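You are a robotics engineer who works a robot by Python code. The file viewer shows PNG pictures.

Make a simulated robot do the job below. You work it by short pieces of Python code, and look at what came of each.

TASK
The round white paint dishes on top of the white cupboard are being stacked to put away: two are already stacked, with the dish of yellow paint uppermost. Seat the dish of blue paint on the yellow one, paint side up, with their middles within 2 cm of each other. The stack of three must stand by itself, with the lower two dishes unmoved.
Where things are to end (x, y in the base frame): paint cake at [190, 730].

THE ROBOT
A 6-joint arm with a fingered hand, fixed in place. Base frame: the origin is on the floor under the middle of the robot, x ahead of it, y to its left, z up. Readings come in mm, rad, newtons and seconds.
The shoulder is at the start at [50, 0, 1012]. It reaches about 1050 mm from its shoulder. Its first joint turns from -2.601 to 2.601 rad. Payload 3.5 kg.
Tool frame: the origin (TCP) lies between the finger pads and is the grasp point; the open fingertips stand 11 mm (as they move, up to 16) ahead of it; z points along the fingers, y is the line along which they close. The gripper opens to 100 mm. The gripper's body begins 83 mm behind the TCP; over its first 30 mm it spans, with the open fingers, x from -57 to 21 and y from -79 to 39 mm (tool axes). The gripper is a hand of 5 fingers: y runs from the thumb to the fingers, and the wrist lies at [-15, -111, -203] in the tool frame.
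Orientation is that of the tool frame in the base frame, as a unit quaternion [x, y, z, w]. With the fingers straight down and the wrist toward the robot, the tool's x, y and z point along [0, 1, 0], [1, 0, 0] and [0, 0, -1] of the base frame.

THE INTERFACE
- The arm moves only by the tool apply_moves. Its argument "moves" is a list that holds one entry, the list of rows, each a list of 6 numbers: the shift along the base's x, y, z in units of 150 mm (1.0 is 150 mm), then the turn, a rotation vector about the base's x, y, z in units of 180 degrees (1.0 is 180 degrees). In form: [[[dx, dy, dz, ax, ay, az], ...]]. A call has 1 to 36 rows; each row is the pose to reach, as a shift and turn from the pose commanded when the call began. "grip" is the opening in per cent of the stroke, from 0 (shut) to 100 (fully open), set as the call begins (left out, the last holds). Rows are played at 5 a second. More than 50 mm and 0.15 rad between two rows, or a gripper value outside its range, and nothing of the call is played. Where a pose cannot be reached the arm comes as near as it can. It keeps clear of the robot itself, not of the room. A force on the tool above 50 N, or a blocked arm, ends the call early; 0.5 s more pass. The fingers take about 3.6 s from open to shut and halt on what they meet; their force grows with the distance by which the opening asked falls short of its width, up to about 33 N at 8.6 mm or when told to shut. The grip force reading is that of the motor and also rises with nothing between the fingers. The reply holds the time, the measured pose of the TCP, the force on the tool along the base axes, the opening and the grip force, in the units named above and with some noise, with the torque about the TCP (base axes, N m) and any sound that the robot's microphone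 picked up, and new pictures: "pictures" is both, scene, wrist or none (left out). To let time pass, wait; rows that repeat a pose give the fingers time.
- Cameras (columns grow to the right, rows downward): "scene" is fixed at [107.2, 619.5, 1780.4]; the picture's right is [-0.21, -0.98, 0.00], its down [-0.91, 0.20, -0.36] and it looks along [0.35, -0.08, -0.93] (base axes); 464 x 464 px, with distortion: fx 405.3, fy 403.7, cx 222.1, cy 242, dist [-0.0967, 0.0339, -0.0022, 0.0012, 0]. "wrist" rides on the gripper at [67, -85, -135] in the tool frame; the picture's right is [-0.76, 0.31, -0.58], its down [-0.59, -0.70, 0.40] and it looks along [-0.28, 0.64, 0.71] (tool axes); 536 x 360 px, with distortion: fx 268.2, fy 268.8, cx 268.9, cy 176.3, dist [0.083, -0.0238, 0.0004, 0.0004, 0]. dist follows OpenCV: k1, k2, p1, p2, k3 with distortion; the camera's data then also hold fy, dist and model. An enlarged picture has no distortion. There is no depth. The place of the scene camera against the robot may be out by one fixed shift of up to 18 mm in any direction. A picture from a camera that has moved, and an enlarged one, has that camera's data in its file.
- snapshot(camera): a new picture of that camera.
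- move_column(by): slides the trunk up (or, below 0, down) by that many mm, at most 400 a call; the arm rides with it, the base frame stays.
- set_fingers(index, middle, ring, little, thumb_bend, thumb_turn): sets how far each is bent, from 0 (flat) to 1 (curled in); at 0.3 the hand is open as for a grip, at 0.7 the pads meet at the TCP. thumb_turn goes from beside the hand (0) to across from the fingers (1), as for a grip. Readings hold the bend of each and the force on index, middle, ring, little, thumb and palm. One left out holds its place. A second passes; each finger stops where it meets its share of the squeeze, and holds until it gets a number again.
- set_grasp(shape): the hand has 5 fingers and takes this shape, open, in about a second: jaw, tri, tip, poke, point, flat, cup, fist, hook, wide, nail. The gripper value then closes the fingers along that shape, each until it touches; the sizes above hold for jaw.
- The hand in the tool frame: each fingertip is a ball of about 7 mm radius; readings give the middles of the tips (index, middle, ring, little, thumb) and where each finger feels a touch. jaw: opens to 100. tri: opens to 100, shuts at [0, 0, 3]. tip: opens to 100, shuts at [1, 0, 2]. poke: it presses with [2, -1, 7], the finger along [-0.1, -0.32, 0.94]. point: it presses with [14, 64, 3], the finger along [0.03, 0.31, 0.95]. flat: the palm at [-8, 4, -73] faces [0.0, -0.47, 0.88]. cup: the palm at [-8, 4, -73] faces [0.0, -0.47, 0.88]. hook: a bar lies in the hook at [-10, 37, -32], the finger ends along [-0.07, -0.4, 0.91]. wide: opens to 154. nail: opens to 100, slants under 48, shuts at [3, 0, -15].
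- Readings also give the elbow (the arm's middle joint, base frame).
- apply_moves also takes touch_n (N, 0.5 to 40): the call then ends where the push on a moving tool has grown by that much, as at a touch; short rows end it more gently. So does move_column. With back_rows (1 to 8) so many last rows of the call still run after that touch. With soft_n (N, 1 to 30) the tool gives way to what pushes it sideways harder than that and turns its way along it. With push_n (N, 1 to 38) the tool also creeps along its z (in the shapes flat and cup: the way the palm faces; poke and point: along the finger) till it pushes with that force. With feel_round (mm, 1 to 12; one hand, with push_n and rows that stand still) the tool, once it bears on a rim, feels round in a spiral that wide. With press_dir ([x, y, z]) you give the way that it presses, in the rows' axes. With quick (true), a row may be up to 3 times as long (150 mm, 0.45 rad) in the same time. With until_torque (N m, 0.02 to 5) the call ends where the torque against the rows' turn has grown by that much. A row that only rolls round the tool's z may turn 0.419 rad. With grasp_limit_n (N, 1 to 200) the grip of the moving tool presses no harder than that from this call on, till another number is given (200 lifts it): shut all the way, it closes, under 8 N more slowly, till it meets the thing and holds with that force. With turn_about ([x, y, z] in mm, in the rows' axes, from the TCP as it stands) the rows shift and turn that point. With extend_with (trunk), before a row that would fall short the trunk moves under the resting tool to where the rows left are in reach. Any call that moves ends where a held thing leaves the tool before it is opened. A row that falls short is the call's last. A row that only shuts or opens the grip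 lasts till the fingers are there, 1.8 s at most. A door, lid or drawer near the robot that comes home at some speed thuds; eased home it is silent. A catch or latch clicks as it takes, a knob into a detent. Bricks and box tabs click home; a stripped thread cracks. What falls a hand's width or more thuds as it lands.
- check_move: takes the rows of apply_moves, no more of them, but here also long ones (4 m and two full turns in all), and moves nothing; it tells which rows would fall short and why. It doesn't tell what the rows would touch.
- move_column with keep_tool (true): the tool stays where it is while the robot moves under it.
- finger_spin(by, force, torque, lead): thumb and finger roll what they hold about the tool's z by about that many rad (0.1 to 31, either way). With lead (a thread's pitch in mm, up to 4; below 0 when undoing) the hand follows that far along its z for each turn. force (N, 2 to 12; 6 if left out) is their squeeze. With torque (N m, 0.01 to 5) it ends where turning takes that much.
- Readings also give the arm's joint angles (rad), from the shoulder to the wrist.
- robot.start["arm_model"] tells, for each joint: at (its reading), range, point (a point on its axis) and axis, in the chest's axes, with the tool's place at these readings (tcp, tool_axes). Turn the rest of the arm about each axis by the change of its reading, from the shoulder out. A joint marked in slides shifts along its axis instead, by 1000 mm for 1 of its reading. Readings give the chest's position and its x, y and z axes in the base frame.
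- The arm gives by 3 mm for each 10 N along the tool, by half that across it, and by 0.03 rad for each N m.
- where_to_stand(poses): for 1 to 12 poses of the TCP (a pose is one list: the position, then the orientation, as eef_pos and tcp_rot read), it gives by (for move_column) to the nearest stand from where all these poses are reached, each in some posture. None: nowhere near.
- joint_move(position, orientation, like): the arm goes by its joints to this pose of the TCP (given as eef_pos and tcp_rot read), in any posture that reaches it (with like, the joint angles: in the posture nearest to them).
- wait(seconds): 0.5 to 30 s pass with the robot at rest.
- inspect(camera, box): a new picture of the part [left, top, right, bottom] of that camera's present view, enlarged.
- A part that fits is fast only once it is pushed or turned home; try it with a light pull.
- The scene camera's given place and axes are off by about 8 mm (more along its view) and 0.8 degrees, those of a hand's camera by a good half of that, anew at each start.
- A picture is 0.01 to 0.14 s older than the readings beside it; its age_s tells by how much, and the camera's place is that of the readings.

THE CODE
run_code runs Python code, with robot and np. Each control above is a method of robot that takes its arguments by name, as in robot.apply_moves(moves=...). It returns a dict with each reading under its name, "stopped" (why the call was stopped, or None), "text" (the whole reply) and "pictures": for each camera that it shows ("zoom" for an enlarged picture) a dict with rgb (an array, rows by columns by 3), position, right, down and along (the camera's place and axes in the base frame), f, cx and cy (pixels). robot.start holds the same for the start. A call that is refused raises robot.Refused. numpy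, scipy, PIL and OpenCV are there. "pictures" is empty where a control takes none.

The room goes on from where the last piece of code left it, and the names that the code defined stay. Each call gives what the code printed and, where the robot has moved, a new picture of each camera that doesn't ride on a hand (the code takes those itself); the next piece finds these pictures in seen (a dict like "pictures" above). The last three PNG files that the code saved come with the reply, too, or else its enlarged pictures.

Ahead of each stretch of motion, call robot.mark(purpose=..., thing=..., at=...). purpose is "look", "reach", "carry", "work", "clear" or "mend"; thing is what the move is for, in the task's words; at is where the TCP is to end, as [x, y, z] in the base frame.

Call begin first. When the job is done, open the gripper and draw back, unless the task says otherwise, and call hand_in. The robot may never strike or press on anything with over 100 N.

Request:
begin()

```text
The code runs in /workdir/runs/start0.
time: 0.0
eef_pos: [709.3, 246.8, 1083.5]
tcp_rot: [0.707, 0.707, 0.0, 0.001]
wrist_force: [0.7, -0.2, -0.4]
wrist_torque: [0.03, -0.03, 0.01]
width: 99.9
grip_force: 0.1
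shape: jaw
bend: [0.3, 0.3, 0.3, 0.3, 0.3, 0.98]
finger forces: [0.1, 0.1, 0.1, 0.0, 0.0, 0.0]
fingertips: [[6.5, 55.4, -0.4], [-10.9, 58.0, 4.2], [-27.9, 57.3, 0.1], [-43.3, 52.5, -21.0], [0.5, -58.2, 3.0]]
joint angles: [-0.398, 2.007, 0.0, 0.175, -0.239, -1.405, 0.365]
elbow: [511.2, 194.7, 1246.7]
trunk travel left (down, up): [-507.0, 203.0]
chest position: [1.0, 1.0, 1011.3]
chest axes: [[1.0, 0.0, -0.0008], [0.0, 1.0, -0.0012], [0.0008, 0.0012, 1.0]]
at 0 s; pictures: scene
```

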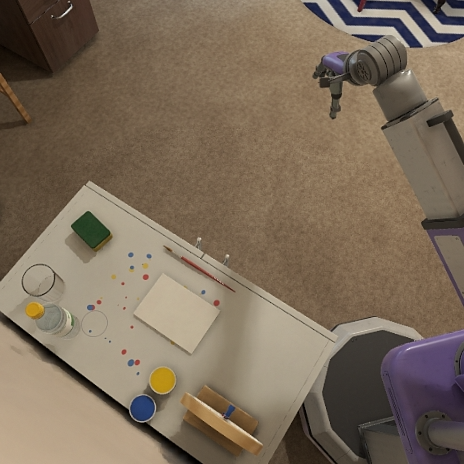

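```python
import json
from PIL import Image
s=robot.start
for k,v in s.items():
    if k not in('pictures','text'): print(k,v)
for c,p in s['pictures'].items():
    print(c,{k:v for k,v in p.items() if k!='rgb'})
z=robot.inspect(camera='scene',box=[110,350,200,440])
print(z['text'])
z1=z['pictures']['zoom'];print({k:v for k,v in z1.items() if k!='rgb'},z1['rgb'].shape)
z=robot.inspect(camera='scene',box=[90,274,280,464])
z2=z['pictures']['zoom']
w=robot.snapshot(camera='wrist')['pictures']['wrist']
print({k:v for k,v in w.items() if k!='rgb'})
Image.fromarray(z1['rgb']).save('z1.png');Image.fromarray(z2['rgb']).save('z2.png');Image.fromarray(w['rgb']).save('w.png')
```

```text
stopped None
time 0.0
eef_pos [709.3, 246.8, 1083.5]
tcp_rot [0.707, 0.707, 0.0, 0.001]
wrist_force [0.7, -0.2, -0.4]
wrist_torque [0.03, -0.03, 0.01]
width 99.9
grip_force 0.1
shape jaw
bend [0.3, 0.3, 0.3, 0.3, 0.3, 0.98]
finger forces [0.1, 0.1, 0.1, 0.0, 0.0, 0.0]
fingertips [[6.5, 55.4, -0.4], [-10.9, 58.0, 4.2], [-27.9, 57.3, 0.1], [-43.3, 52.5, -21.0], [0.5, -58.2, 3.0]]
joint angles [-0.398, 2.007, 0.0, 0.175, -0.239, -1.405, 0.365]
elbow [511.2, 194.7, 1246.7]
trunk travel left (down, up) [-507.0, 203.0]
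chest position [1.0, 1.0, 1011.3]
chest axes [[1.0, 0.0, -0.0008], [0.0, 1.0, -0.0012], [0.0008, 0.0012, 1.0]]
arm_model {'at': [-0.39811, 2.00713, 0.0, 0.17383, -0.23859, -1.40464, 0.36425], 'range': [[-2.56563, 2.56563], [0.66323, 2.40855], [0.0, 0.0], [0.0, 0.33161], [-2.86234, 2.86234], [-2.00713, 2.00713], [-3.00197, 3.00197]], 'point': [[49.3, -1.1, -129.6], [49.2, -1.2, 0.4], [349.9, 125.0, 152.9], [511.7, 193.0, 235.0], [511.7, 193.0, 235.0], [595.3, 228.1, 277.4], [634.4, 228.2, 225.5]], 'axis': [[0.0008, 0.0012, -1.0], [0.3876, -0.9218, -0.0008], [0.0, 0.0, 0.0], [0.8351, 0.3508, 0.4238], [0.8351, 0.3508, 0.4238], [0.2844, -0.9347, 0.2132], [0.6024, 0.0013, -0.7982]], 'slides': [False, False, False, True, False, False, False], 'tcp': [706.6, 243.4, 74.6], 'tool_axes': [[-0.0001, 1.0, 0.0015], [1.0, 0.0001, 0.0008], [0.0008, 0.0015, -1.0]]}
scene {'position': array([ 107.2,  619.5, 1780.4]), 'right': array([-0.213, -0.977,  0.   ]), 'down': array([-0.9132,  0.1991, -0.3554]), 'along': array([ 0.3473, -0.0757, -0.9347]), 'f': 405.3, 'cx': 222.1, 'cy': 242.0, 'fy': 403.7, 'dist': array([-0.0967,  0.0339, -0.0022,  0.0012,  0.    ]), 'model': 'radial', 'age_s': 0.094}
wrist {'position': array([ 623.8,  312.4, 1219.1]), 'right': array([ 0.3063, -0.7566,  0.5778]), 'down': array([-0.7037, -0.5886, -0.3979]), 'along': array([ 0.6412, -0.2847, -0.7127]), 'f': 268.2, 'cx': 268.9, 'cy': 176.3, 'fy': 268.8, 'dist': array([ 0.083 , -0.0238,  0.0004,  0.0004,  0.    ]), 'model': 'radial', 'age_s': 0.031}
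4.83 times; it has an f, cx and cy of its own
{'position': array([ 107.2,  619.5, 1780.4]), 'right': array([-0.213, -0.977,  0.   ]), 'down': array([-0.9132,  0.1991, -0.3554]), 'along': array([ 0.3473, -0.0757, -0.9347]), 'f': 1955.6, 'cx': 565.6, 'cy': -528.1, 'age_s': 0.094} (464, 464, 3)
{'position': array([ 623.8,  312.4, 1219.1]), 'right': array([ 0.3063, -0.7566,  0.5778]), 'down': array([-0.7037, -0.5886, -0.3979]), 'along': array([ 0.6412, -0.2847, -0.7127]), 'f': 268.2, 'cx': 268.9, 'cy': 176.3, 'fy': 268.8, 'dist': array([ 0.083 , -0.0238,  0.0004,  0.0004,  0.    ]), 'model': 'radial', 'age_s': 0.031}
at 0 s; pictures: z1.png, z2.png, w.png
```

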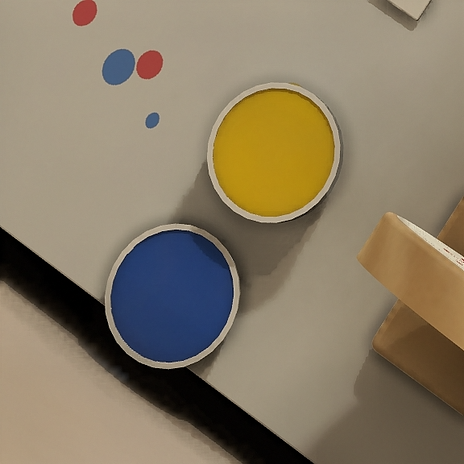

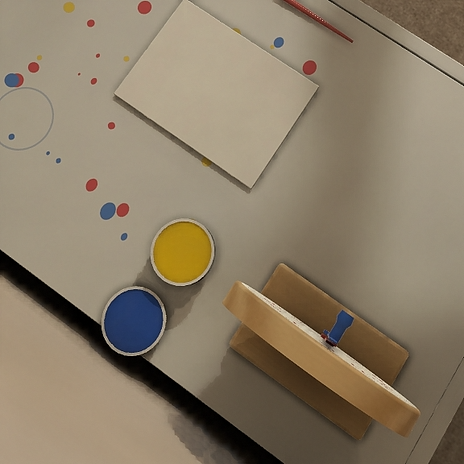

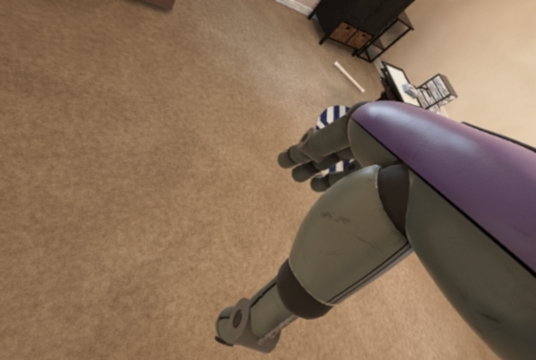

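```python
import cv2
def ray(p,u,v):
    if 'dist' in p and p['dist'] is not None:
        K=np.array([[p['f'],0,p['cx']],[0,p.get('fy',p['f']),p['cy']],[0,0,1]])
        x,y=cv2.undistortPoints(np.array([[[u,v]]],float),K,np.array(p['dist']))[0,0]
    else:
        x=(u-p['cx'])/p['f'];y=(v-p['cy'])/p['f']
    d=x*np.array(p['right'])+y*np.array(p['down'])+np.array(p['along'])
    return d/np.linalg.norm(d)
def atz(p,u,v,z):
    d=ray(p,u,v);o=np.array(p['position']);return o+d*(z-o[2])/d[2]
def proj(p,P):
    P=np.atleast_2d(P)-np.array(p['position'])
    c=np.c_[P@p['right'],P@p['down'],P@p['along']]
    K=np.array([[p['f'],0,p['cx']],[0,p.get('fy',p['f']),p['cy']],[0,0,1]])
    return cv2.projectPoints(c,np.zeros(3),np.zeros(3),K,np.array(p.get('dist',np.zeros(5))))[0][:,0]
np.set_printoptions(precision=3,suppress=True)
sc=s['pictures']['scene']
for z in (600,700,750,800,850,900,950):
    print(z,atz(z1,274,152,z),atz(z1,172.5,296,z),np.linalg.norm(atz(z1,207,152,z)-atz(z1,341,152,z)))
for i,b in enumerate([[0,170,200,370],[160,350,274,464],[115,380,175,440]]):
    p=robot.inspect(camera='scene',box=b)['pictures']['zoom']
    Image.fromarray(p['rgb']).resize((928,928),Image.LANCZOS).save(f'a{i}.png')
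```

```text
600 [175.769 774.785 600.   ] [112.956 842.189 600.   ] 76.42298447961495
700 [169.96  761.629 700.   ] [112.469 823.324 700.   ] 69.94865505911213
750 [167.056 755.052 750.   ] [112.225 813.891 750.   ] 66.71149034886076
800 [164.151 748.474 800.   ] [111.981 804.458 800.   ] 63.474325638609415
850 [161.247 741.897 850.   ] [111.737 795.025 850.   ] 60.237160928357945
900 [158.342 735.319 900.   ] [111.493 785.592 900.   ] 56.99999621810659
950 [155.438 728.741 950.   ] [111.249 776.16  950.   ] 53.762831507855125
at 0 s; pictures: a0.png, a1.png, a2.png
```

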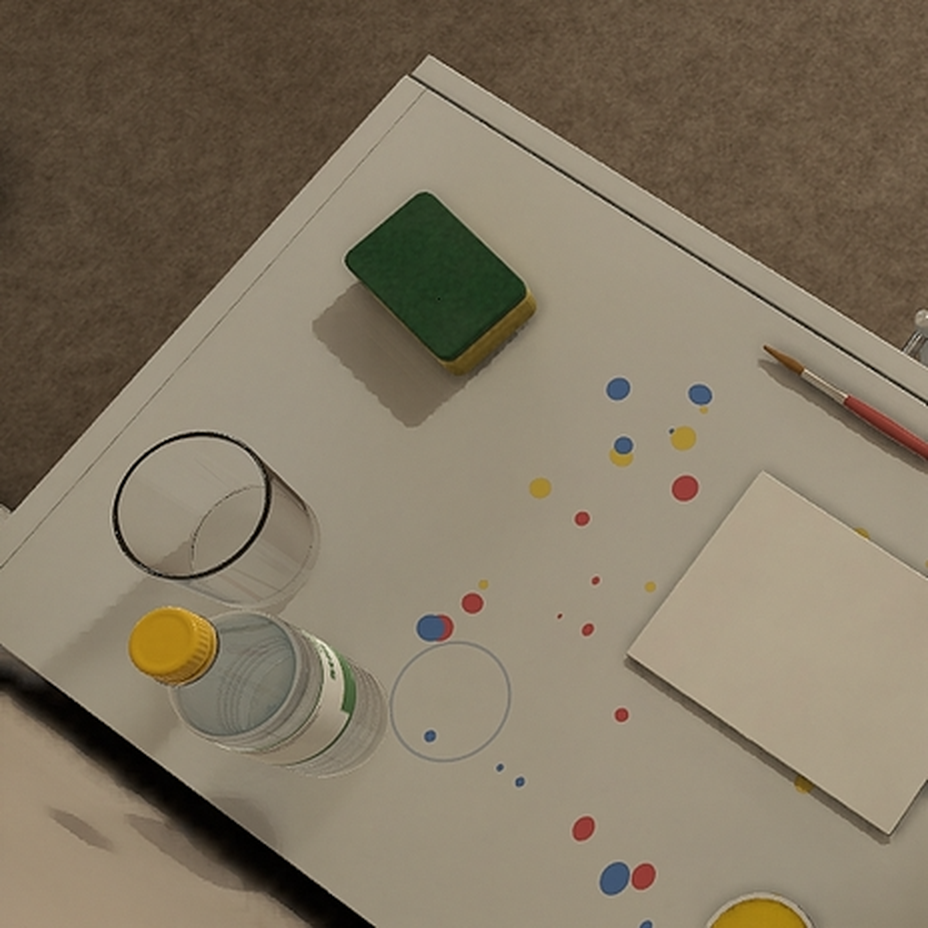

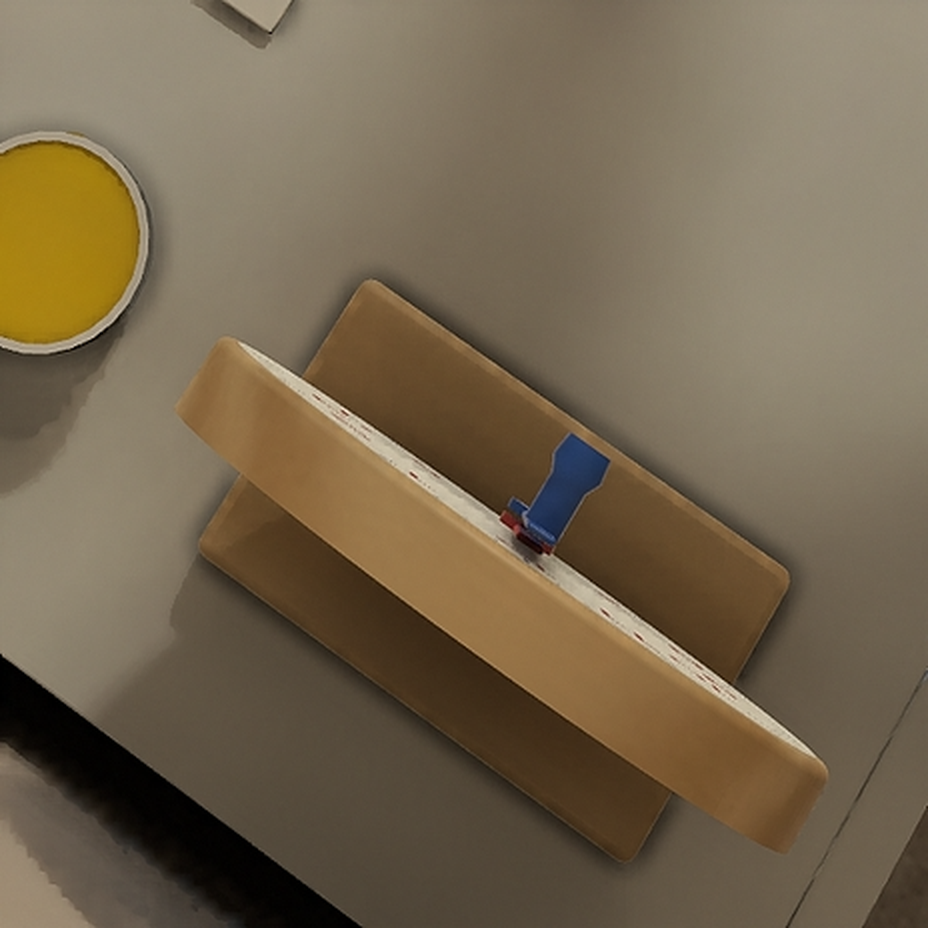

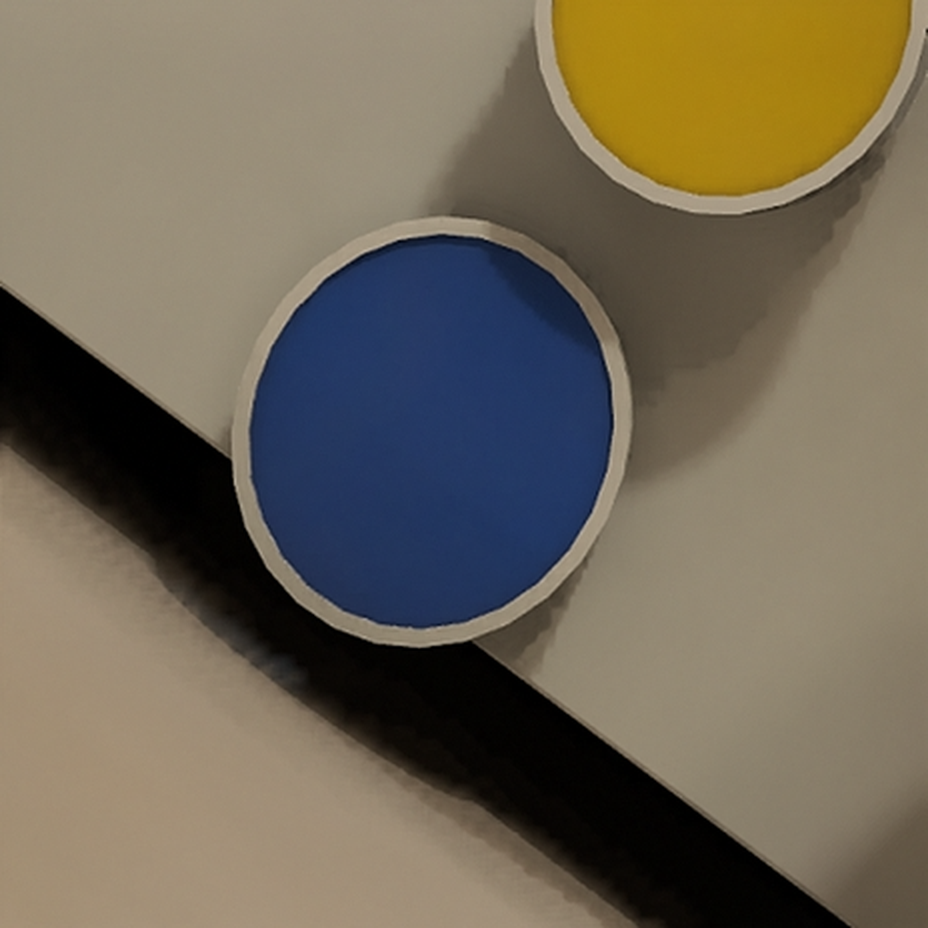

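```python
for z in (700,800,850,900,950):
    A=atz(sc,89,181,z);B=atz(sc,336,336,z);C=atz(sc,0,311,z);D=atz(sc,200,463,z)
    e=(C-D)/np.linalg.norm(C-D);n=np.array([-e[1],e[0],0])
    print(z,A,B,'w',np.linalg.norm(A-B),'dir',(A-B)/np.linalg.norm(A-B),e,'depth',(C-A)@n,(D-B)@n)
for i,b in enumerate([[270,290,444,464],[0,240,110,350],[290,10,464,184]]):
    p=robot.inspect(camera='scene',box=b)['pictures']['zoom']
    Image.fromarray(p['rgb']).resize((928,928),Image.LANCZOS).save(f'a{i}.png')
```

```text
700 [791.48  888.185 700.   ] [182.493 294.235 700.   ] w 850.6713785984907 dir [0.716 0.698 0.   ] [0.716 0.698 0.   ] depth 451.8090015166154 452.49526018553024
800 [728.144 863.316 800.   ] [175.524 324.341 800.   ] w 771.9346719529436 dir [0.716 0.698 0.   ] [0.716 0.698 0.   ] depth 409.99032310893176 410.6130628340373
850 [696.476 850.881 850.   ] [172.039 339.394 850.   ] w 732.56631863017 dir [0.716 0.698 0.   ] [0.716 0.698 0.   ] depth 389.08098390508997 389.6719641582908
900 [664.808 838.447 900.   ] [168.555 354.447 900.   ] w 693.1979653073967 dir [0.716 0.698 0.   ] [0.716 0.698 0.   ] depth 368.17164470124806 368.7308654825442
950 [633.141 826.012 950.   ] [165.07 369.5  950.  ] w 653.829611984623 dir [0.716 0.698 0.   ] [0.716 0.698 0.   ] depth 347.26230549740615 347.7897668067977
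at 0 s; pictures: a0.png, a1.png, a2.png
```

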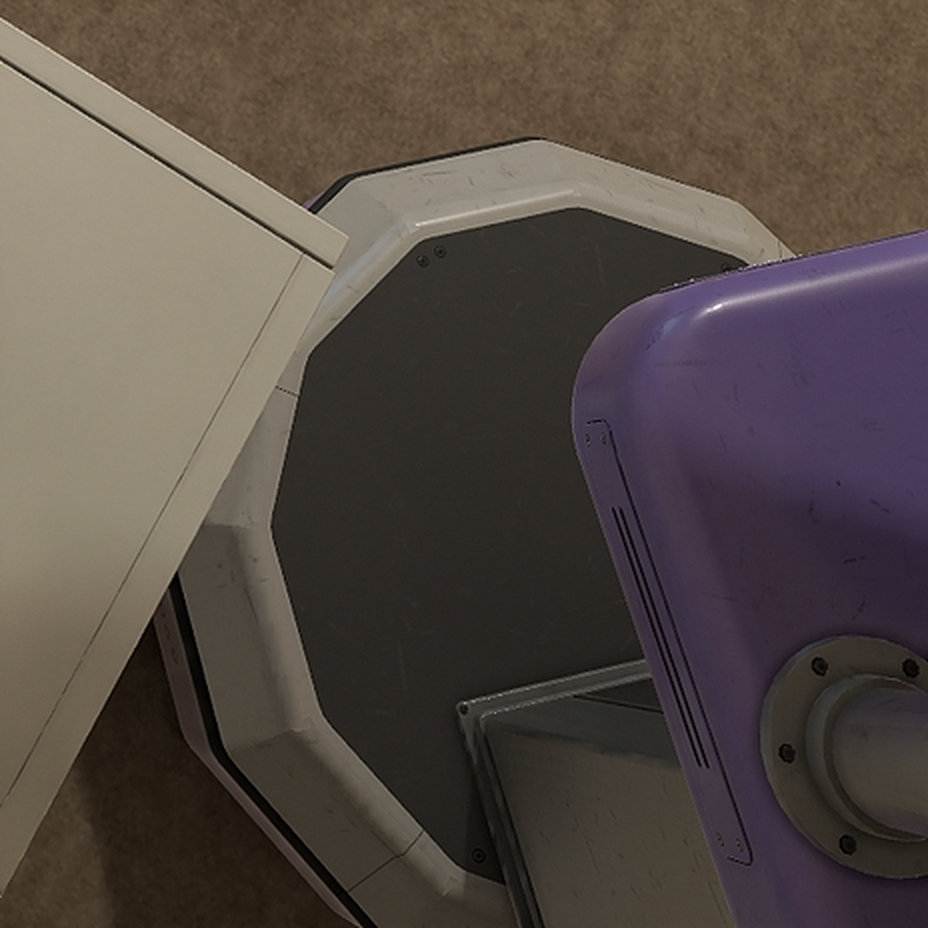

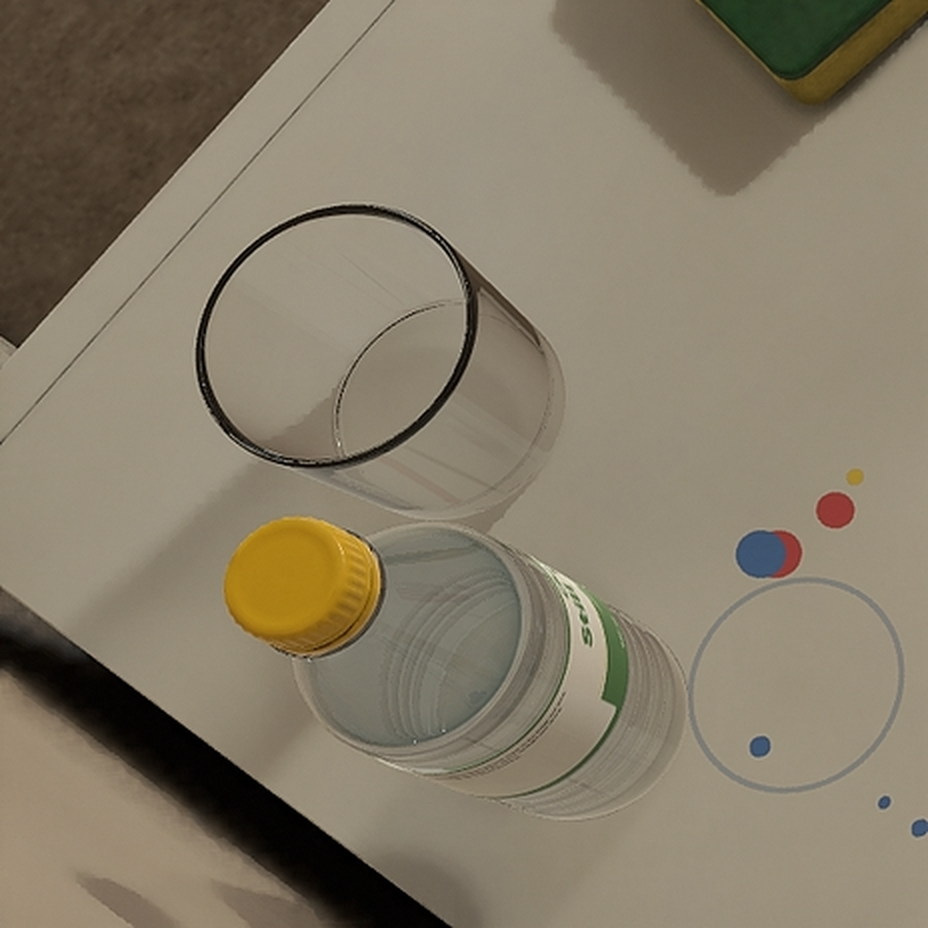

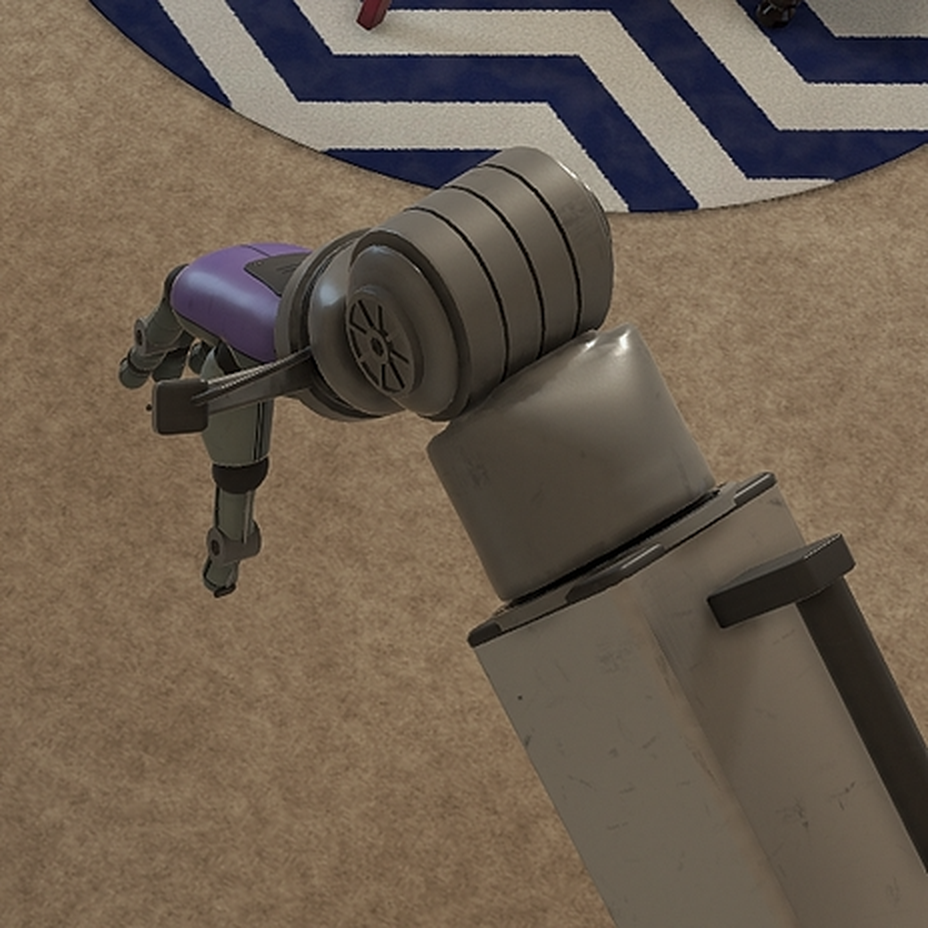

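```python
from scipy.spatial.transform import Rotation as Rot
R0=Rot.from_quat(s['tcp_rot']).as_matrix();P0=np.array(s['eef_pos'])
ph=robot.inspect(camera='scene',box=[290,10,464,184])['pictures']['zoom']
pts=np.vstack([np.array(s['fingertips']),[67,-85,-135],[-15,-111,-203]])@R0.T+P0
print(proj(ph,pts)*2+0.5)
pb=robot.inspect(camera='scene',box=[0,240,110,350])['pictures']['zoom']
pc=robot.inspect(camera='scene',box=[160,350,274,464])['pictures']['zoom']
def a2(p,u,v,z): return atz(p,(u-.5)/2,(v-.5)/2,z)
for z in (700,750,800,850):
    pad=[atz(z2,*q,z) for q in [(114,95),(249,188),(318,87)]]
    print(z,'pad',np.linalg.norm(pad[0]-pad[1]),np.linalg.norm(pad[2]-pad[1]))
    base=[a2(pc,*q,z+15) for q in [(370,275),(795,575),(628,868),(195,550)]]
    print(' clockbase',np.mean(base,0),np.linalg.norm(base[0]-base[1]),np.linalg.norm(base[2]-base[1]))
    d=[a2(pc,*q,z+125) for q in [(200,370),(808,812)]]
    print(' disc',d,np.linalg.norm(d[0]-d[1]))
    b=a2(pb,585,712,z);o=sc['position'];r=ray(pb,290/2,580/2);t=np.linalg.norm((b-o)[:2])/np.linalg.norm(r[:2]);top=o+r*t
    print(' bottle',b,top,np.linalg.norm(a2(pb,225,580,top[2])-a2(pb,352,580,top[2])))
Image.fromarray(sc['rgb']).resize((1392,1392),Image.LANCZOS).save('a0.png')
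p=robot.inspect(camera='scene',box=[0,280,184,464])['pictures']['zoom']
Image.fromarray((255*(p['rgb']/255.)**0.5).astype(np.uint8)).resize((928,928),Image.LANCZOS).save('a1.png')
```

```text
[[145.885 270.393]
 [178.833 267.802]
 [217.616 255.532]
 [266.701 219.647]
 [235.484 472.322]
 [183.673 294.585]
 [497.699 150.704]]
700 pad 189.31328389590573 136.4222759533503
 clockbase [ 44.947 636.723 715.   ] 161.17016711911094 97.3244521861271
 disc [array([118.761, 707.024, 825.   ]), array([-28.059, 564.221, 825.   ])] 204.8140955486686
 bottle [357.246 987.332 700.   ] [358.171 986.702 921.457] 34.223278915020686
750 pad 180.55202492256694 130.10876818061092
 clockbase [ 47.868 635.915 765.   ] 153.60633348295966 92.75694457461371
 disc [array([118.156, 702.444, 875.   ]), array([-20.98 , 567.114, 875.   ])] 194.09533400645228
 bottle [345.674 970.309 750.   ] [346.556 969.708 961.208] 32.63945445579173
800 pad 171.79076594922802 123.79526040787174
 clockbase [ 50.79  635.106 815.   ] 146.0424998468085 88.18943696310038
 disc [array([117.551, 697.863, 925.   ]), array([-13.902, 570.007, 925.   ])] 183.376572464236
 bottle [334.102 953.287 800.   ] [ 334.941  952.715 1000.96 ] 31.055629996562633
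850 pad 163.0295069758892 117.48175263513235
 clockbase [ 53.711 634.298 865.   ] 138.47866621065722 83.62192935158699
 disc [array([116.946, 693.283, 975.   ]), array([ -6.823, 572.9  , 975.   ])] 172.65781092201982
 bottle [322.531 936.264 850.   ] [ 323.327  935.721 1040.711] 29.471805537333644
at 0 s; pictures: a0.png, a1.png
```

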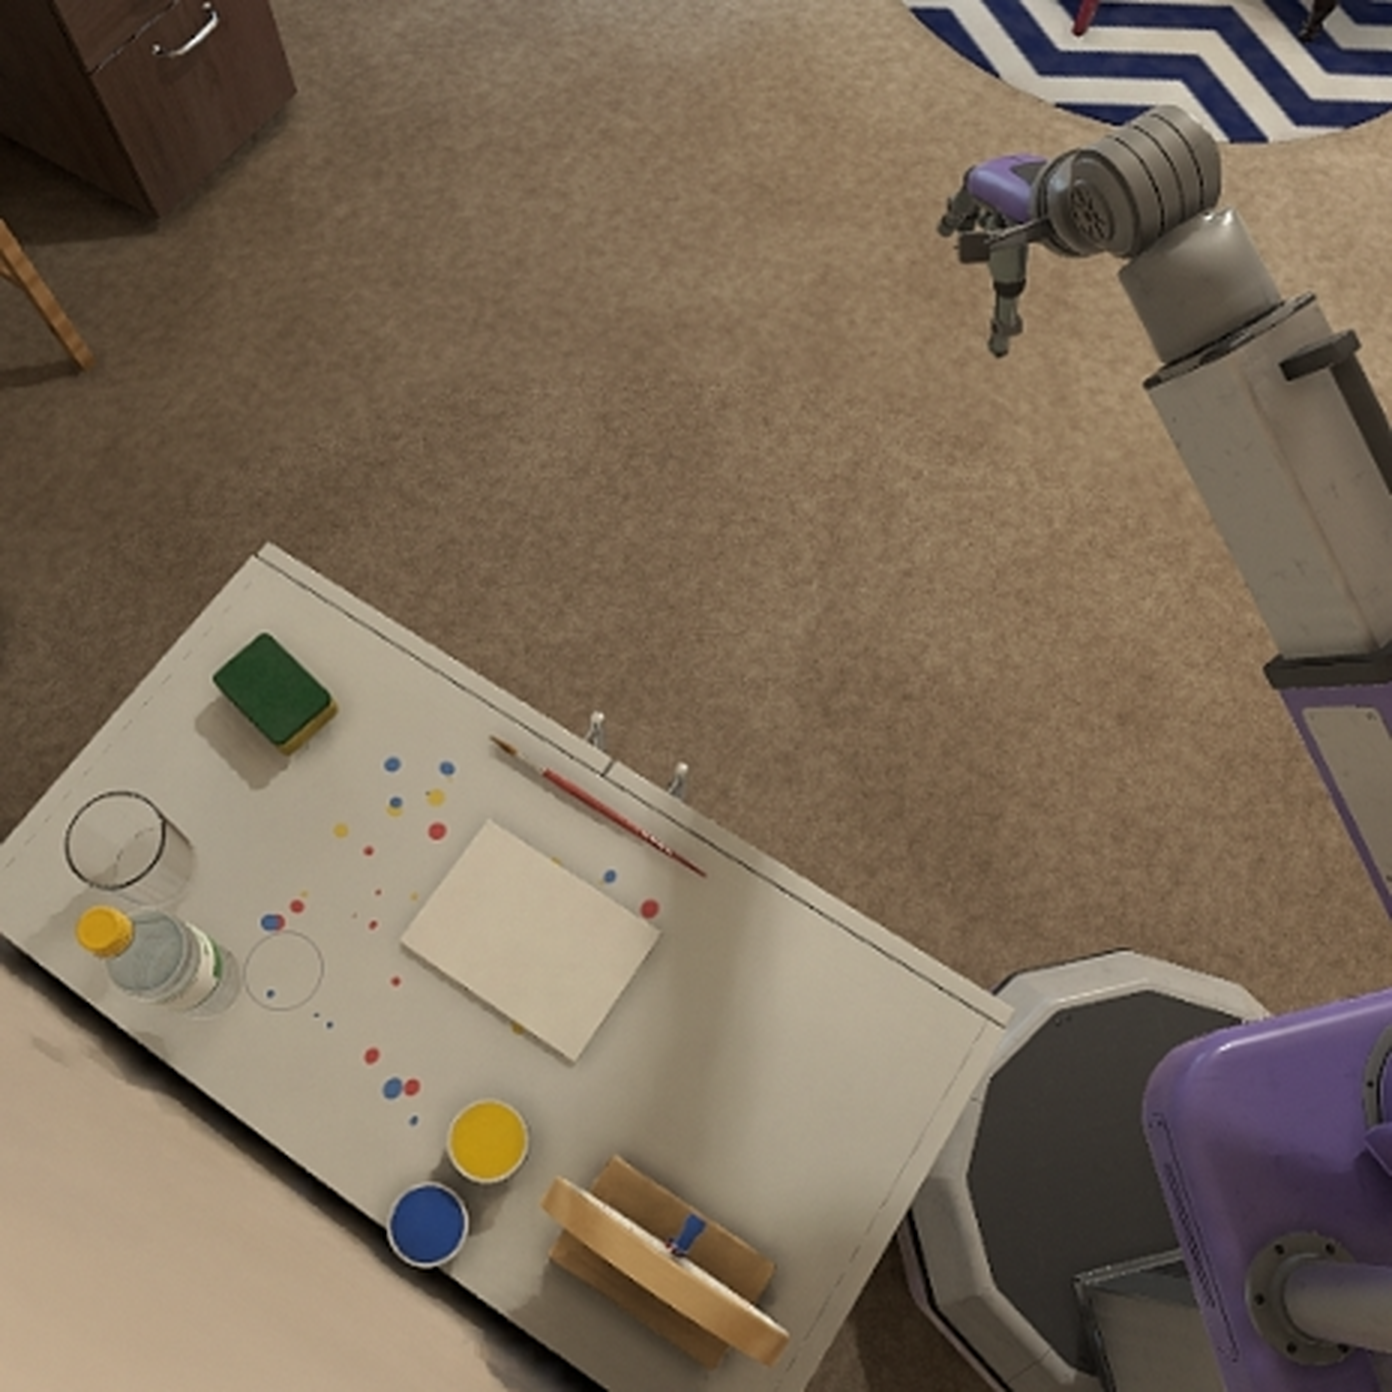

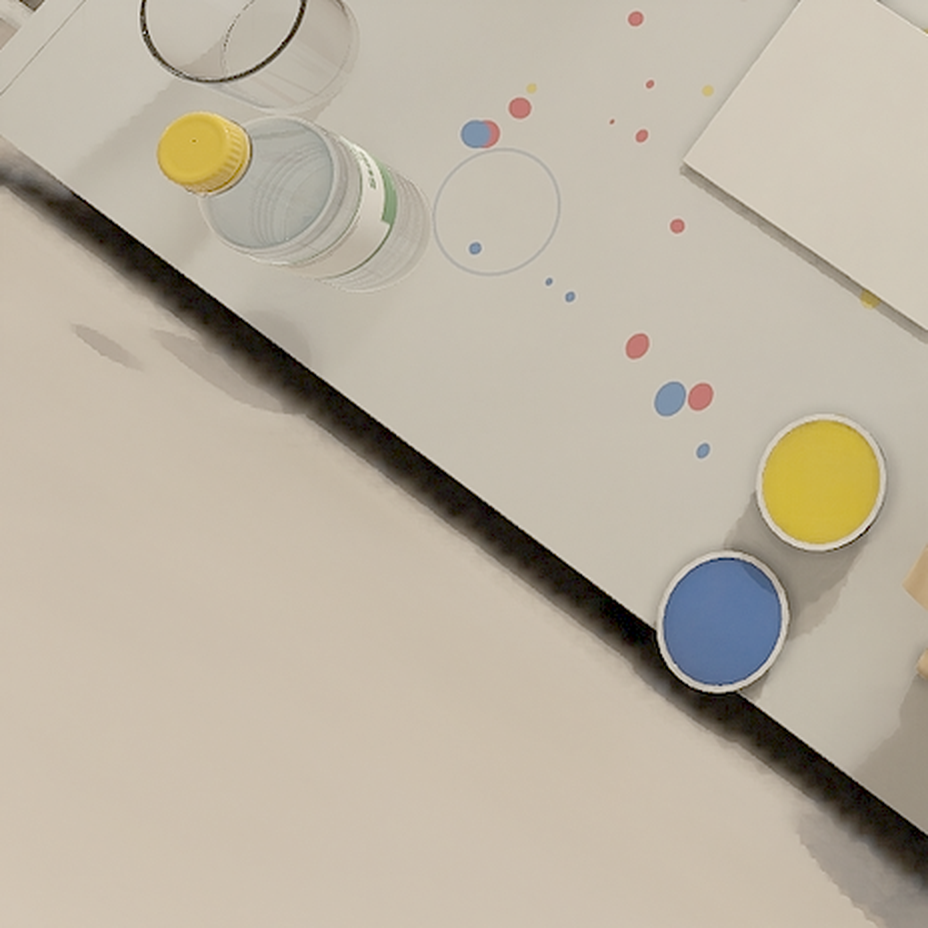

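```python
from scipy.optimize import least_squares
am=s['arm_model'];at=np.array(am['at']);AX=np.array(am['axis']);PT=np.array(am['point']);RNG=np.array(am['range'])
chest=np.array(s['chest position']);CA=np.array(s['chest axes']).T
def fk(q,dz=0):
    R=np.eye(3);t=np.zeros(3);pts=[]
    for i in range(7):
        d=q[i]-at[i]
        if i==2: pts.append(R@PT[i]+t);continue
        ax=AX[i]/np.linalg.norm(AX[i])
        if am['slides'][i]: t=t+R@ax*1000*d
        else:
            Ri=Rot.from_rotvec(ax*d).as_matrix();t=t+R@(PT[i]-Ri@PT[i]);R=R@Ri
        pts.append(R@PT[i]+t)
    c=chest+[0,0,dz]
    return CA@(R@np.array(am['tcp'])+t)+c,CA@R@np.array(am['tool_axes']).T,np.array(pts)@CA.T+c
def ik(P,R,q0,dz=0):
    def f(q):
        p,r,_=fk(q,dz);return np.r_[p-P,300*Rot.from_matrix(r@R.T).as_rotvec(),q[2]]
    return least_squares(f,q0).x
Rd=np.array([[0,1,0],[1,0,0],[0,0,-1.]]).T
def ori(yaw,phi,psi=0):
    # yaw of tool y in base; phi: lean of the hand toward tool +x ; psi: about tool x
    return Rot.from_euler('z',yaw,degrees=True).as_matrix()@Rd@Rot.from_euler('y',-phi,degrees=True).as_matrix()@Rot.from_euler('x',psi,degrees=True).as_matrix()
def rows_of(poses,Pc,Rc):
    return [[list(map(float,np.r_[(P-Pc)/150,Rot.from_matrix(R@Rc.T).as_rotvec()/np.pi])) for P,R in poses]]
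def ease(n,r=0.25):
    t=(np.arange(n)+.5)/n;v=np.minimum(1,np.minimum(t,1-t)/r);return np.cumsum(v)/v.sum()
W1=np.array([300,655,1075.])
def polar(P): return np.array([np.arctan2(P[1],P[0]-50),np.hypot(P[0]-50,P[1]),P[2]])
def unpolar(c): return np.array([50+c[1]*np.cos(c[0]),c[1]*np.sin(c[0]),c[2]])
poses=[(unpolar(polar(P0)*(1-u)+polar(W1)*u),ori(174*u,20*u)) for u in ease(28,0.2)]
q=at.copy()
for i,(P,R) in enumerate(poses):
    q=ik(P,R,q)
    if i%3==0: print(P,q,fk(q)[2][5])
print(robot.check_move(moves=rows_of(poses,P0,R0))['text'])
for yaw in (180,190,200,210,220):
  for phi in (20,30):
    qq=ik(np.array([137,786,815.]),ori(yaw,phi),q);print(yaw,phi,qq,fk(qq)[2][5])
Cw=R0.T@(w['position']-P0);Aw=R0.T@np.c_[w['right'],w['down'],w['along']]
def wcam(P,R):
    d=dict(w);A=R@Aw;d.update(position=P+R@Cw,right=A[:,0],down=A[:,1],along=A[:,2]);return d
print(proj(wcam(*poses[-1]),[[137,786,815],[190,730,830],[76,617,1030],[142,680,925]]))
```

```text
[ 708.452  249.02  1083.466] [-0.403  2.004 -0.     0.175 -0.236 -1.4    0.358] [ 597.499  232.975 1286.399]
[ 694.846  281.959 1082.959] [-0.436  2.004  0.     0.174 -0.166 -1.379  0.214] [ 587.791  250.312 1286.152]
[ 661.318  348.012 1081.903] [-0.505  2.004  0.     0.173 -0.013 -1.355 -0.089] [ 568.685  286.563 1285.355]
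[ 617.689  414.738 1080.766] [-0.581  1.999  0.     0.176  0.153 -1.363 -0.416] [ 549.006  326.986 1284.067]
[ 566.816  476.064 1079.629] [-0.658  1.991 -0.     0.183  0.314 -1.404 -0.736] [ 529.086  370.069 1282.335]
[ 509.359  531.207 1078.492] [-0.74   1.98  -0.     0.195  0.458 -1.477 -1.043] [ 507.37  416.87 1280.16]
[ 446.066  579.466 1077.355] [-0.826  1.966  0.     0.21   0.582 -1.577 -1.332] [ 481.81   468.148 1277.546]
[ 377.755  620.228 1076.218] [-0.92   1.95  -0.     0.23   0.68  -1.699 -1.604] [ 449.798  524.102 1274.496]
[ 319.822  647.199 1075.305] [-1.     1.936 -0.     0.248  0.741 -1.808 -1.811] [ 417.32   572.004 1271.732]
[ 300.  655. 1075.] [-1.029  1.931 -0.     0.254  0.757 -1.846 -1.879] [ 404.832  588.396 1270.749]
would fall short: row 18, 19, 20, 21, 22, 23, 24, 25, 26, 27, 28 (row 18: the arm would meet the robot's body; short by 14.0 mm and 0.07 rad; another posture of the arm reaches the last pose; with extend_with the robot looks for a place from which the rows are in reach)
fingertips at the last pose, as now bent (base frame): [[243.0, 653.0, 1074.0], [243.0, 671.0, 1076.0], [244.0, 685.0, 1086.0], [249.0, 692.0, 1111.0], [356.0, 648.0, 1074.0]]
180 20 [-1.306  1.57  -0.     0.277  0.715 -1.463 -1.994] [ 248.223  730.714 1010.745]
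180 30 [-1.294  1.552 -0.     0.245  0.786 -1.336 -2.131] [248.226 697.558 998.165]
190 20 [-1.303  1.57   0.     0.299  0.722 -1.58  -2.127] [ 256.137  750.863 1010.741]
190 30 [-1.284  1.553 -0.     0.269  0.804 -1.468 -2.262] [261.896 718.211 998.161]
200 20 [-1.305  1.57  -0.     0.32   0.713 -1.694 -2.258] [ 260.433  772.079 1010.737]
200 30 [-1.28   1.553 -0.     0.294  0.806 -1.597 -2.385] [271.773 740.924 998.157]
210 20 [-1.311  1.57  -0.     0.341  0.689 -1.803 -2.388] [ 260.979  793.719 1010.734]
210 30 [-1.282  1.554  0.     0.318  0.792 -1.722 -2.506] [277.556 765.007 998.153]
220 20 [-1.322  1.57  -0.     0.361  0.652 -1.905 -2.522] [ 257.76   815.125 1010.731]
220 30 [-1.289  1.554  0.     0.343  0.764 -1.84  -2.627] [279.07  789.728 998.15 ]
[[214.821 193.631]
 [184.692 199.374]
 [266.365  35.967]
 [217.486 140.247]]
at 0 s; pictures: scene
```

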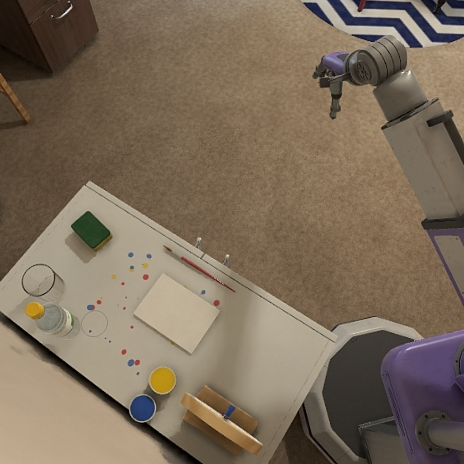

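```python
def chk(poses,Pc=None,Rc=None):
    r=robot.check_move(moves=rows_of(poses,P0 if Pc is None else Pc,R0 if Rc is None else Rc));return r['text'].split('\n')[0]
def path(W,yaw,phi,psi=0,n=28): return [(unpolar(polar(P0)*(1-u)+polar(np.array(W,float))*u),ori(yaw*u,phi*u,psi*u)) for u in np.arange(1,n+1)/n]
import re
def test(W,yaw,phi,psi=0):
    ps=path(W,yaw,phi,psi);t=chk(ps);m=re.search(r'\(row (\d+)',t)
    q=at.copy();qs=[]
    for P,R in ps: q=ik(P,R,q);qs.append(q)
    print(W,yaw,phi,psi,t,'\n    first bad',qs[int(m[1])-1] if m else None,'last',qs[-1])
test([300,655,1075],70,0)
test([300,655,1075],120,0)
test([300,655,1075],174,0)
test([300,655,950],174,30)
test([137,786,815],180,30)
test([137,786,815],200,30)
test([137,786,815],90,0)
test([709,247,1083],150,20)
```

```text
[300, 655, 1075] 70 0 0 every row is in reach 
    first bad None last [-1.178  1.994  0.     0.168  0.027 -1.349 -0.04 ]
[300, 655, 1075] 120 0 0 every row is in reach 
    first bad None last [-1.059  1.96  -0.     0.222  0.544 -1.59  -0.921]
[300, 655, 1075] 174 0 0 would fall short: row 18, 19, 20, 21, 22, 23, 24, 25, 26, 27, 28 (row 18: the arm would meet the robot's body; short by 13.0 mm and 0.052 rad; no clear posture reaches the last pose from here; it does with the tool turned by [0.524, -0.052, 0.0] rad about the base axes; with extend_with the robot looks for a place from which the rows are in reach) 
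    first bad [-0.748  1.954 -0.     0.24   0.6   -1.67  -1.056] last [-1.068  1.911 -0.     0.317  0.688 -2.079 -1.675]
[300, 655, 950] 174 30 0 every row is in reach 
    first bad None last [-1.007  1.754  0.     0.188  0.799 -1.607 -2.116]
[137, 786, 815] 180 30 0 every row is in reach 
    first bad None last [-1.294  1.552  0.     0.245  0.786 -1.336 -2.131]
[137, 786, 815] 200 30 0 would fall short: row 26, 27, 28 (row 26: joint 3 at its end (1 is at the shoulder); short by 13.0 mm and 2.391 rad; another posture of the arm reaches the last pose; with extend_with the robot looks for a place from which the rows are in reach) 
    first bad [-1.208  1.583 -0.     0.27   0.784 -1.514 -2.217] last [-1.28   1.553 -0.     0.294  0.806 -1.597 -2.385]
[137, 786, 815] 90 0 0 every row is in reach 
    first bad None last [-1.421  1.58   0.     0.203  0.111 -0.943 -0.185]
[709, 247, 1083] 150 20 0 would fall short: row 16, 17, 18, 19, 20, 21, 22, 23, 24, 25, 26, 27, 28 (row 16: the arm would meet the robot's body; short by 1.0 mm and 0.087 rad; the last pose is in reach with the trunk moved by 100.0 mm; with extend_with the robot looks for a place from which the rows are in reach) 
    first bad [-0.218  1.974 -0.     0.216  0.559 -1.579 -1.226] last [-0.195  1.917  0.     0.308  0.776 -2.107 -2.194]
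at 0 s; pictures: scene
```

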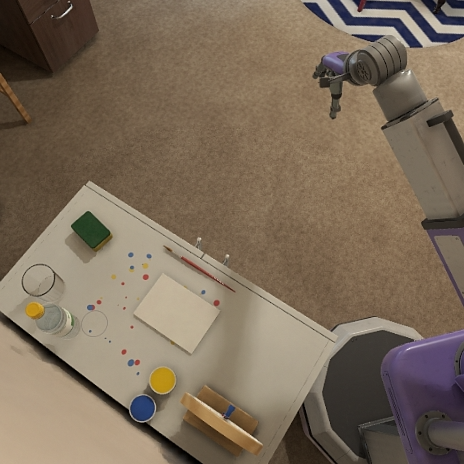

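```python
def path2(W,yaw,phi,n=28):
    return [(unpolar(polar(P0)*(1-u)+polar(np.array(W,float))*u),ori(yaw*u,phi*np.sin(u*np.pi/2))) for u in ease(n,0.2)]
for W,yaw,phi in [([300,660,1030],174,30),([300,660,1010],174,30),([310,660,1020],172,33)]:
    ps=path2(W,yaw,phi);print(W,yaw,phi,chk(ps))
    q=at.copy()
    for i,(P,R) in enumerate(ps):
        q=ik(P,R,q)
        if i in(15,18,21,27): print('  ',q)
    print(proj(wcam(*ps[-1]),[[137,786,815],[190,730,830],[76,617,1030],[142,680,925]]))
    print(max(Rot.from_matrix(ps[i+1][1]@ps[i][1].T).magnitude() for i in range(27)))
```

```text
[300, 660, 1030] 174 30 every row is in reach
   [-0.778  1.948  0.     0.15   0.36  -1.283 -1.136]
   [-0.844  1.924 -0.     0.157  0.546 -1.358 -1.472]
   [-0.916  1.897 -0.     0.177  0.7   -1.492 -1.768]
   [-1.011  1.867 -0.     0.212  0.804 -1.682 -2.032]
[[210.528 174.19 ]
 [181.811 177.355]
 [310.029   3.936]
 [231.848 116.244]]
0.1399536633259757
[300, 660, 1010] 174 30 every row is in reach
   [-0.778  1.93  -0.     0.145  0.362 -1.267 -1.143]
   [-0.844  1.903  0.     0.152  0.549 -1.34  -1.484]
   [-0.916  1.872  0.     0.172  0.702 -1.473 -1.784]
   [-1.011  1.839  0.     0.206  0.802 -1.663 -2.052]
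[[220.045 173.528]
 [192.66  176.631]
 [330.379  -4.104]
 [245.782 113.59 ]]
0.1399536633259757
[310, 660, 1020] 172 33 every row is in reach
   [-0.78   1.938  0.     0.142  0.332 -1.236 -1.139]
   [-0.841  1.911  0.     0.146  0.532 -1.298 -1.488]
   [-0.906  1.881  0.     0.165  0.702 -1.428 -1.795]
   [-0.994  1.849 -0.     0.2    0.818 -1.621 -2.063]
[[210.966 160.306]
 [183.88  162.925]
 [323.433 -14.13 ]
 [237.667 101.503]]
0.13939597825171435
at 0 s; pictures: scene
```

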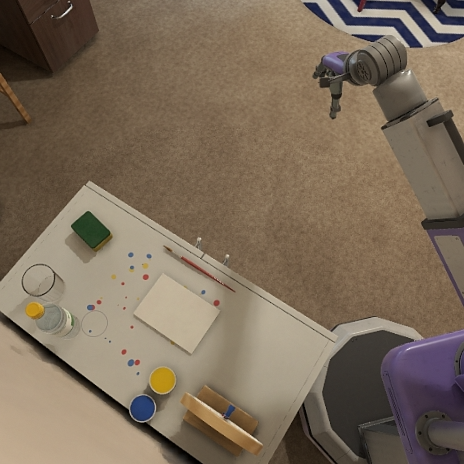

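```python
ps=path2([300,660,1030],174,30)
robot.mark(purpose='reach',thing='dish of blue paint',at=[137,786,815])
r=robot.apply_moves(moves=rows_of(ps,P0,R0))
print(r['text'])
Pc,Rc=ps[-1]
w1=robot.snapshot(camera='wrist')['pictures']['wrist']
Image.fromarray(w1['rgb']).resize((1608,1080),Image.LANCZOS).save('w.png')
r1=r
```

```text
time: 6.7
eef_pos: [298.3, 659.4, 1033.4]
tcp_rot: [-0.647, 0.718, 0.171, 0.192]
wrist_force: [-0.3, 0.5, 1.1]
wrist_torque: [-0.01, -0.01, 0.0]
width: 99.9
grip_force: 0.1
shape: jaw
bend: [0.3, 0.3, 0.3, 0.3, 0.3, 0.98]
finger forces: [0.0, 0.0, 0.0, 0.0, 0.0, 0.1]
fingertips: [[6.5, 55.4, -0.4], [-10.9, 58.0, 4.2], [-27.9, 57.3, 0.1], [-43.3, 52.5, -21.0], [0.5, -58.2, 3.0]]
joint angles: [-1.012, 1.874, 0.0, 0.209, 0.803, -1.689, -2.026]
elbow: [347.8, 477.0, 1188.4]
joints allow a turn about the tool's z of: [4.538, -0.873]
trunk travel left (down, up): [-507.0, 203.0]
chest position: [0.2, 1.2, 1011.6]
chest axes: [[1.0, 0.0, -0.0002], [0.0, 1.0, -0.002], [0.0002, 0.002, 1.0]]
at 7 s; pictures: scene, w.png
```

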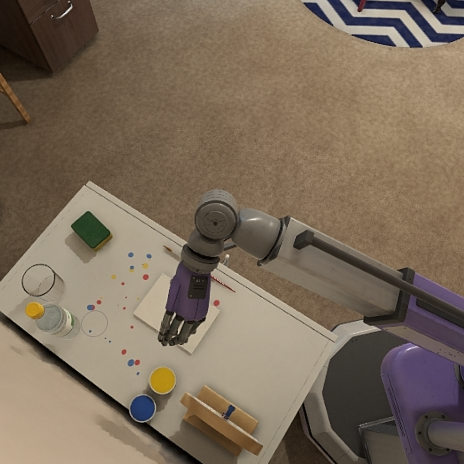

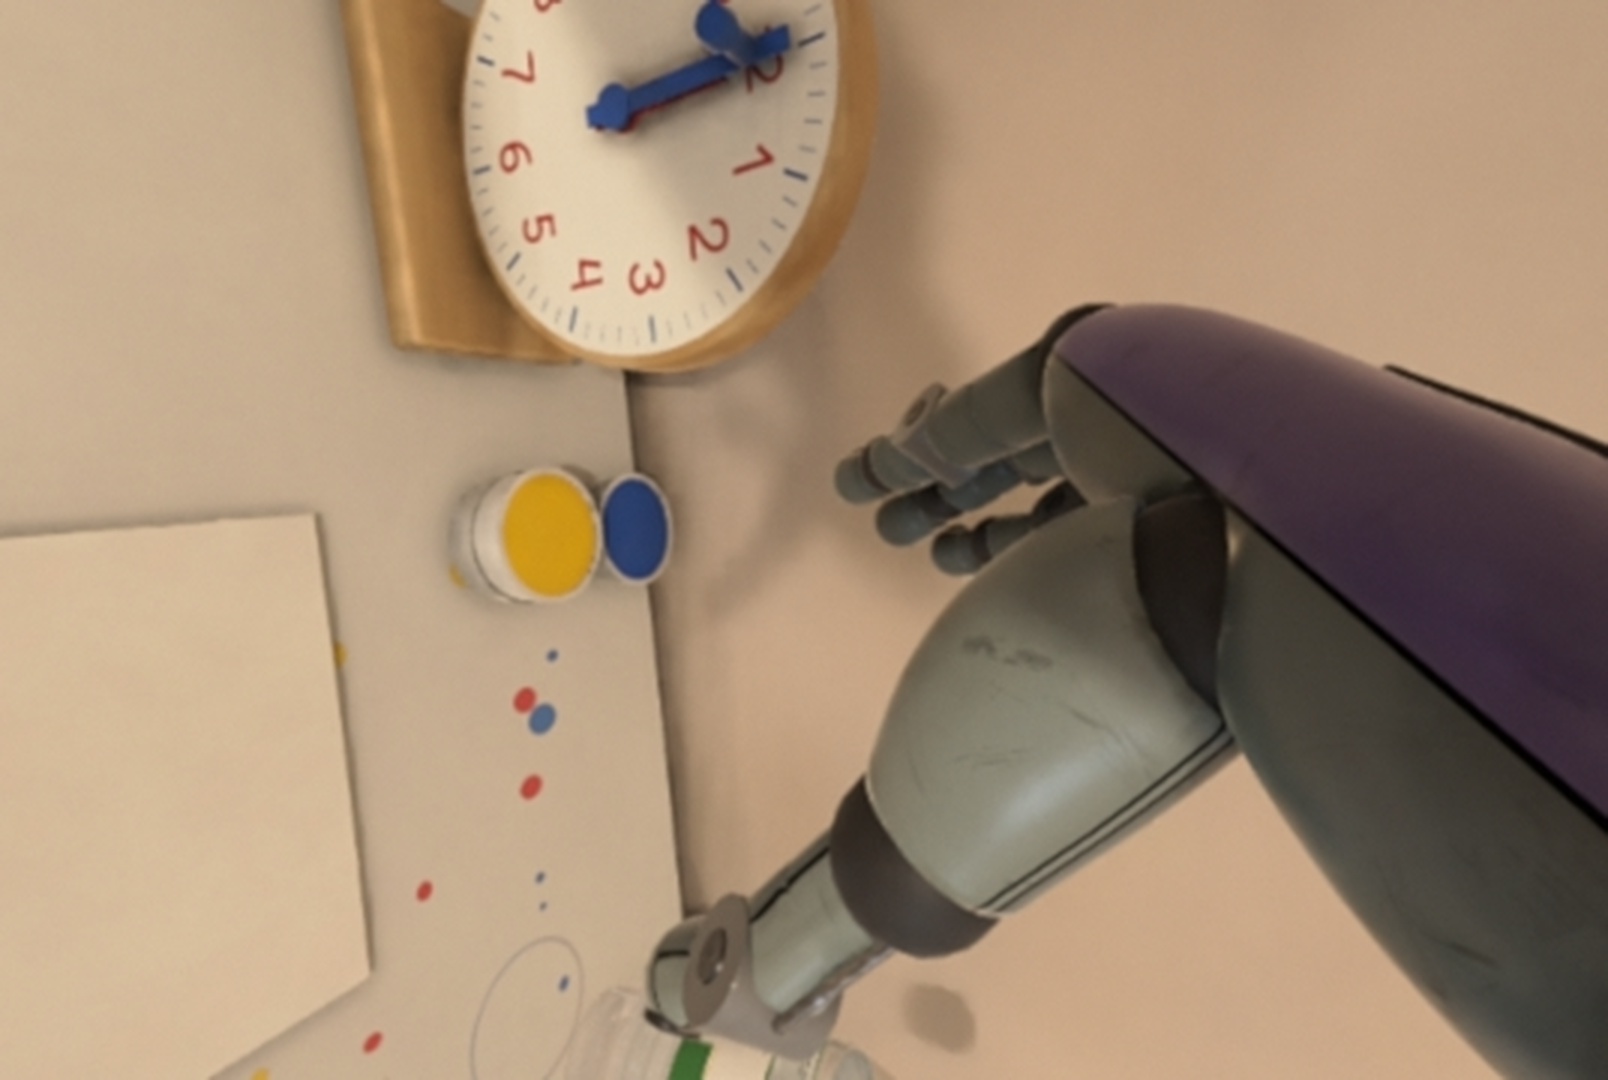

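```python
def zoom(cam,box,name,scale=2):
    p=robot.inspect(camera=cam,box=box)['pictures']['zoom']
    h,w_=p['rgb'].shape[:2]
    Image.fromarray(p['rgb']).resize((w_*scale,h*scale),Image.LANCZOS).save(name);print(name,p['rgb'].shape,p['f'],p['cx'],p['cy']);return p
wz1=zoom('wrist',[130,140,240,250],'a0.png',2)
sz1=zoom('scene',[140,290,220,370],'a1.png')
sz2=zoom('scene',[70,240,230,400],'a2.png')
sc1=seen['scene']
print({k:v for k,v in w1.items() if k!='rgb'})
R1=Rot.from_quat(r1['tcp_rot']).as_matrix();P1=np.array(r1['eef_pos'])
tips1=np.array(r1['fingertips'])@R1.T+P1
print(proj(w1,tips1)*3+1);print(proj(sz1,tips1)*2+.5)
```

```text
a0.png (357, 536, 3) 878.2 537.9 118.1
a1.png (464, 464, 3) 2283.7 472.9 -272.3
a2.png (464, 464, 3) 1133.9 440.4 5.6
{'position': array([ 370.8,  524.6, 1117.1]), 'right': array([-0.268,  0.4  ,  0.877]), 'down': array([ 0.773,  0.632, -0.052]), 'along': array([-0.575,  0.664, -0.478]), 'f': 268.2, 'cx': 268.9, 'cy': 176.3, 'fy': 268.8, 'dist': array([ 0.083, -0.024,  0.   ,  0.   ,  0.   ]), 'model': 'radial', 'age_s': 0.039}
[[ 855.703  493.075]
 [ 895.97   533.337]
 [ 951.666  566.501]
 [1051.956  585.285]
 [ 686.727  988.751]]
[[ 530.646  380.676]
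 [ 422.295  403.932]
 [ 334.236  396.415]
 [ 292.597  340.389]
 [ 439.128 -276.892]]
at 7 s; pictures: a0.png, a1.png, a2.png
```

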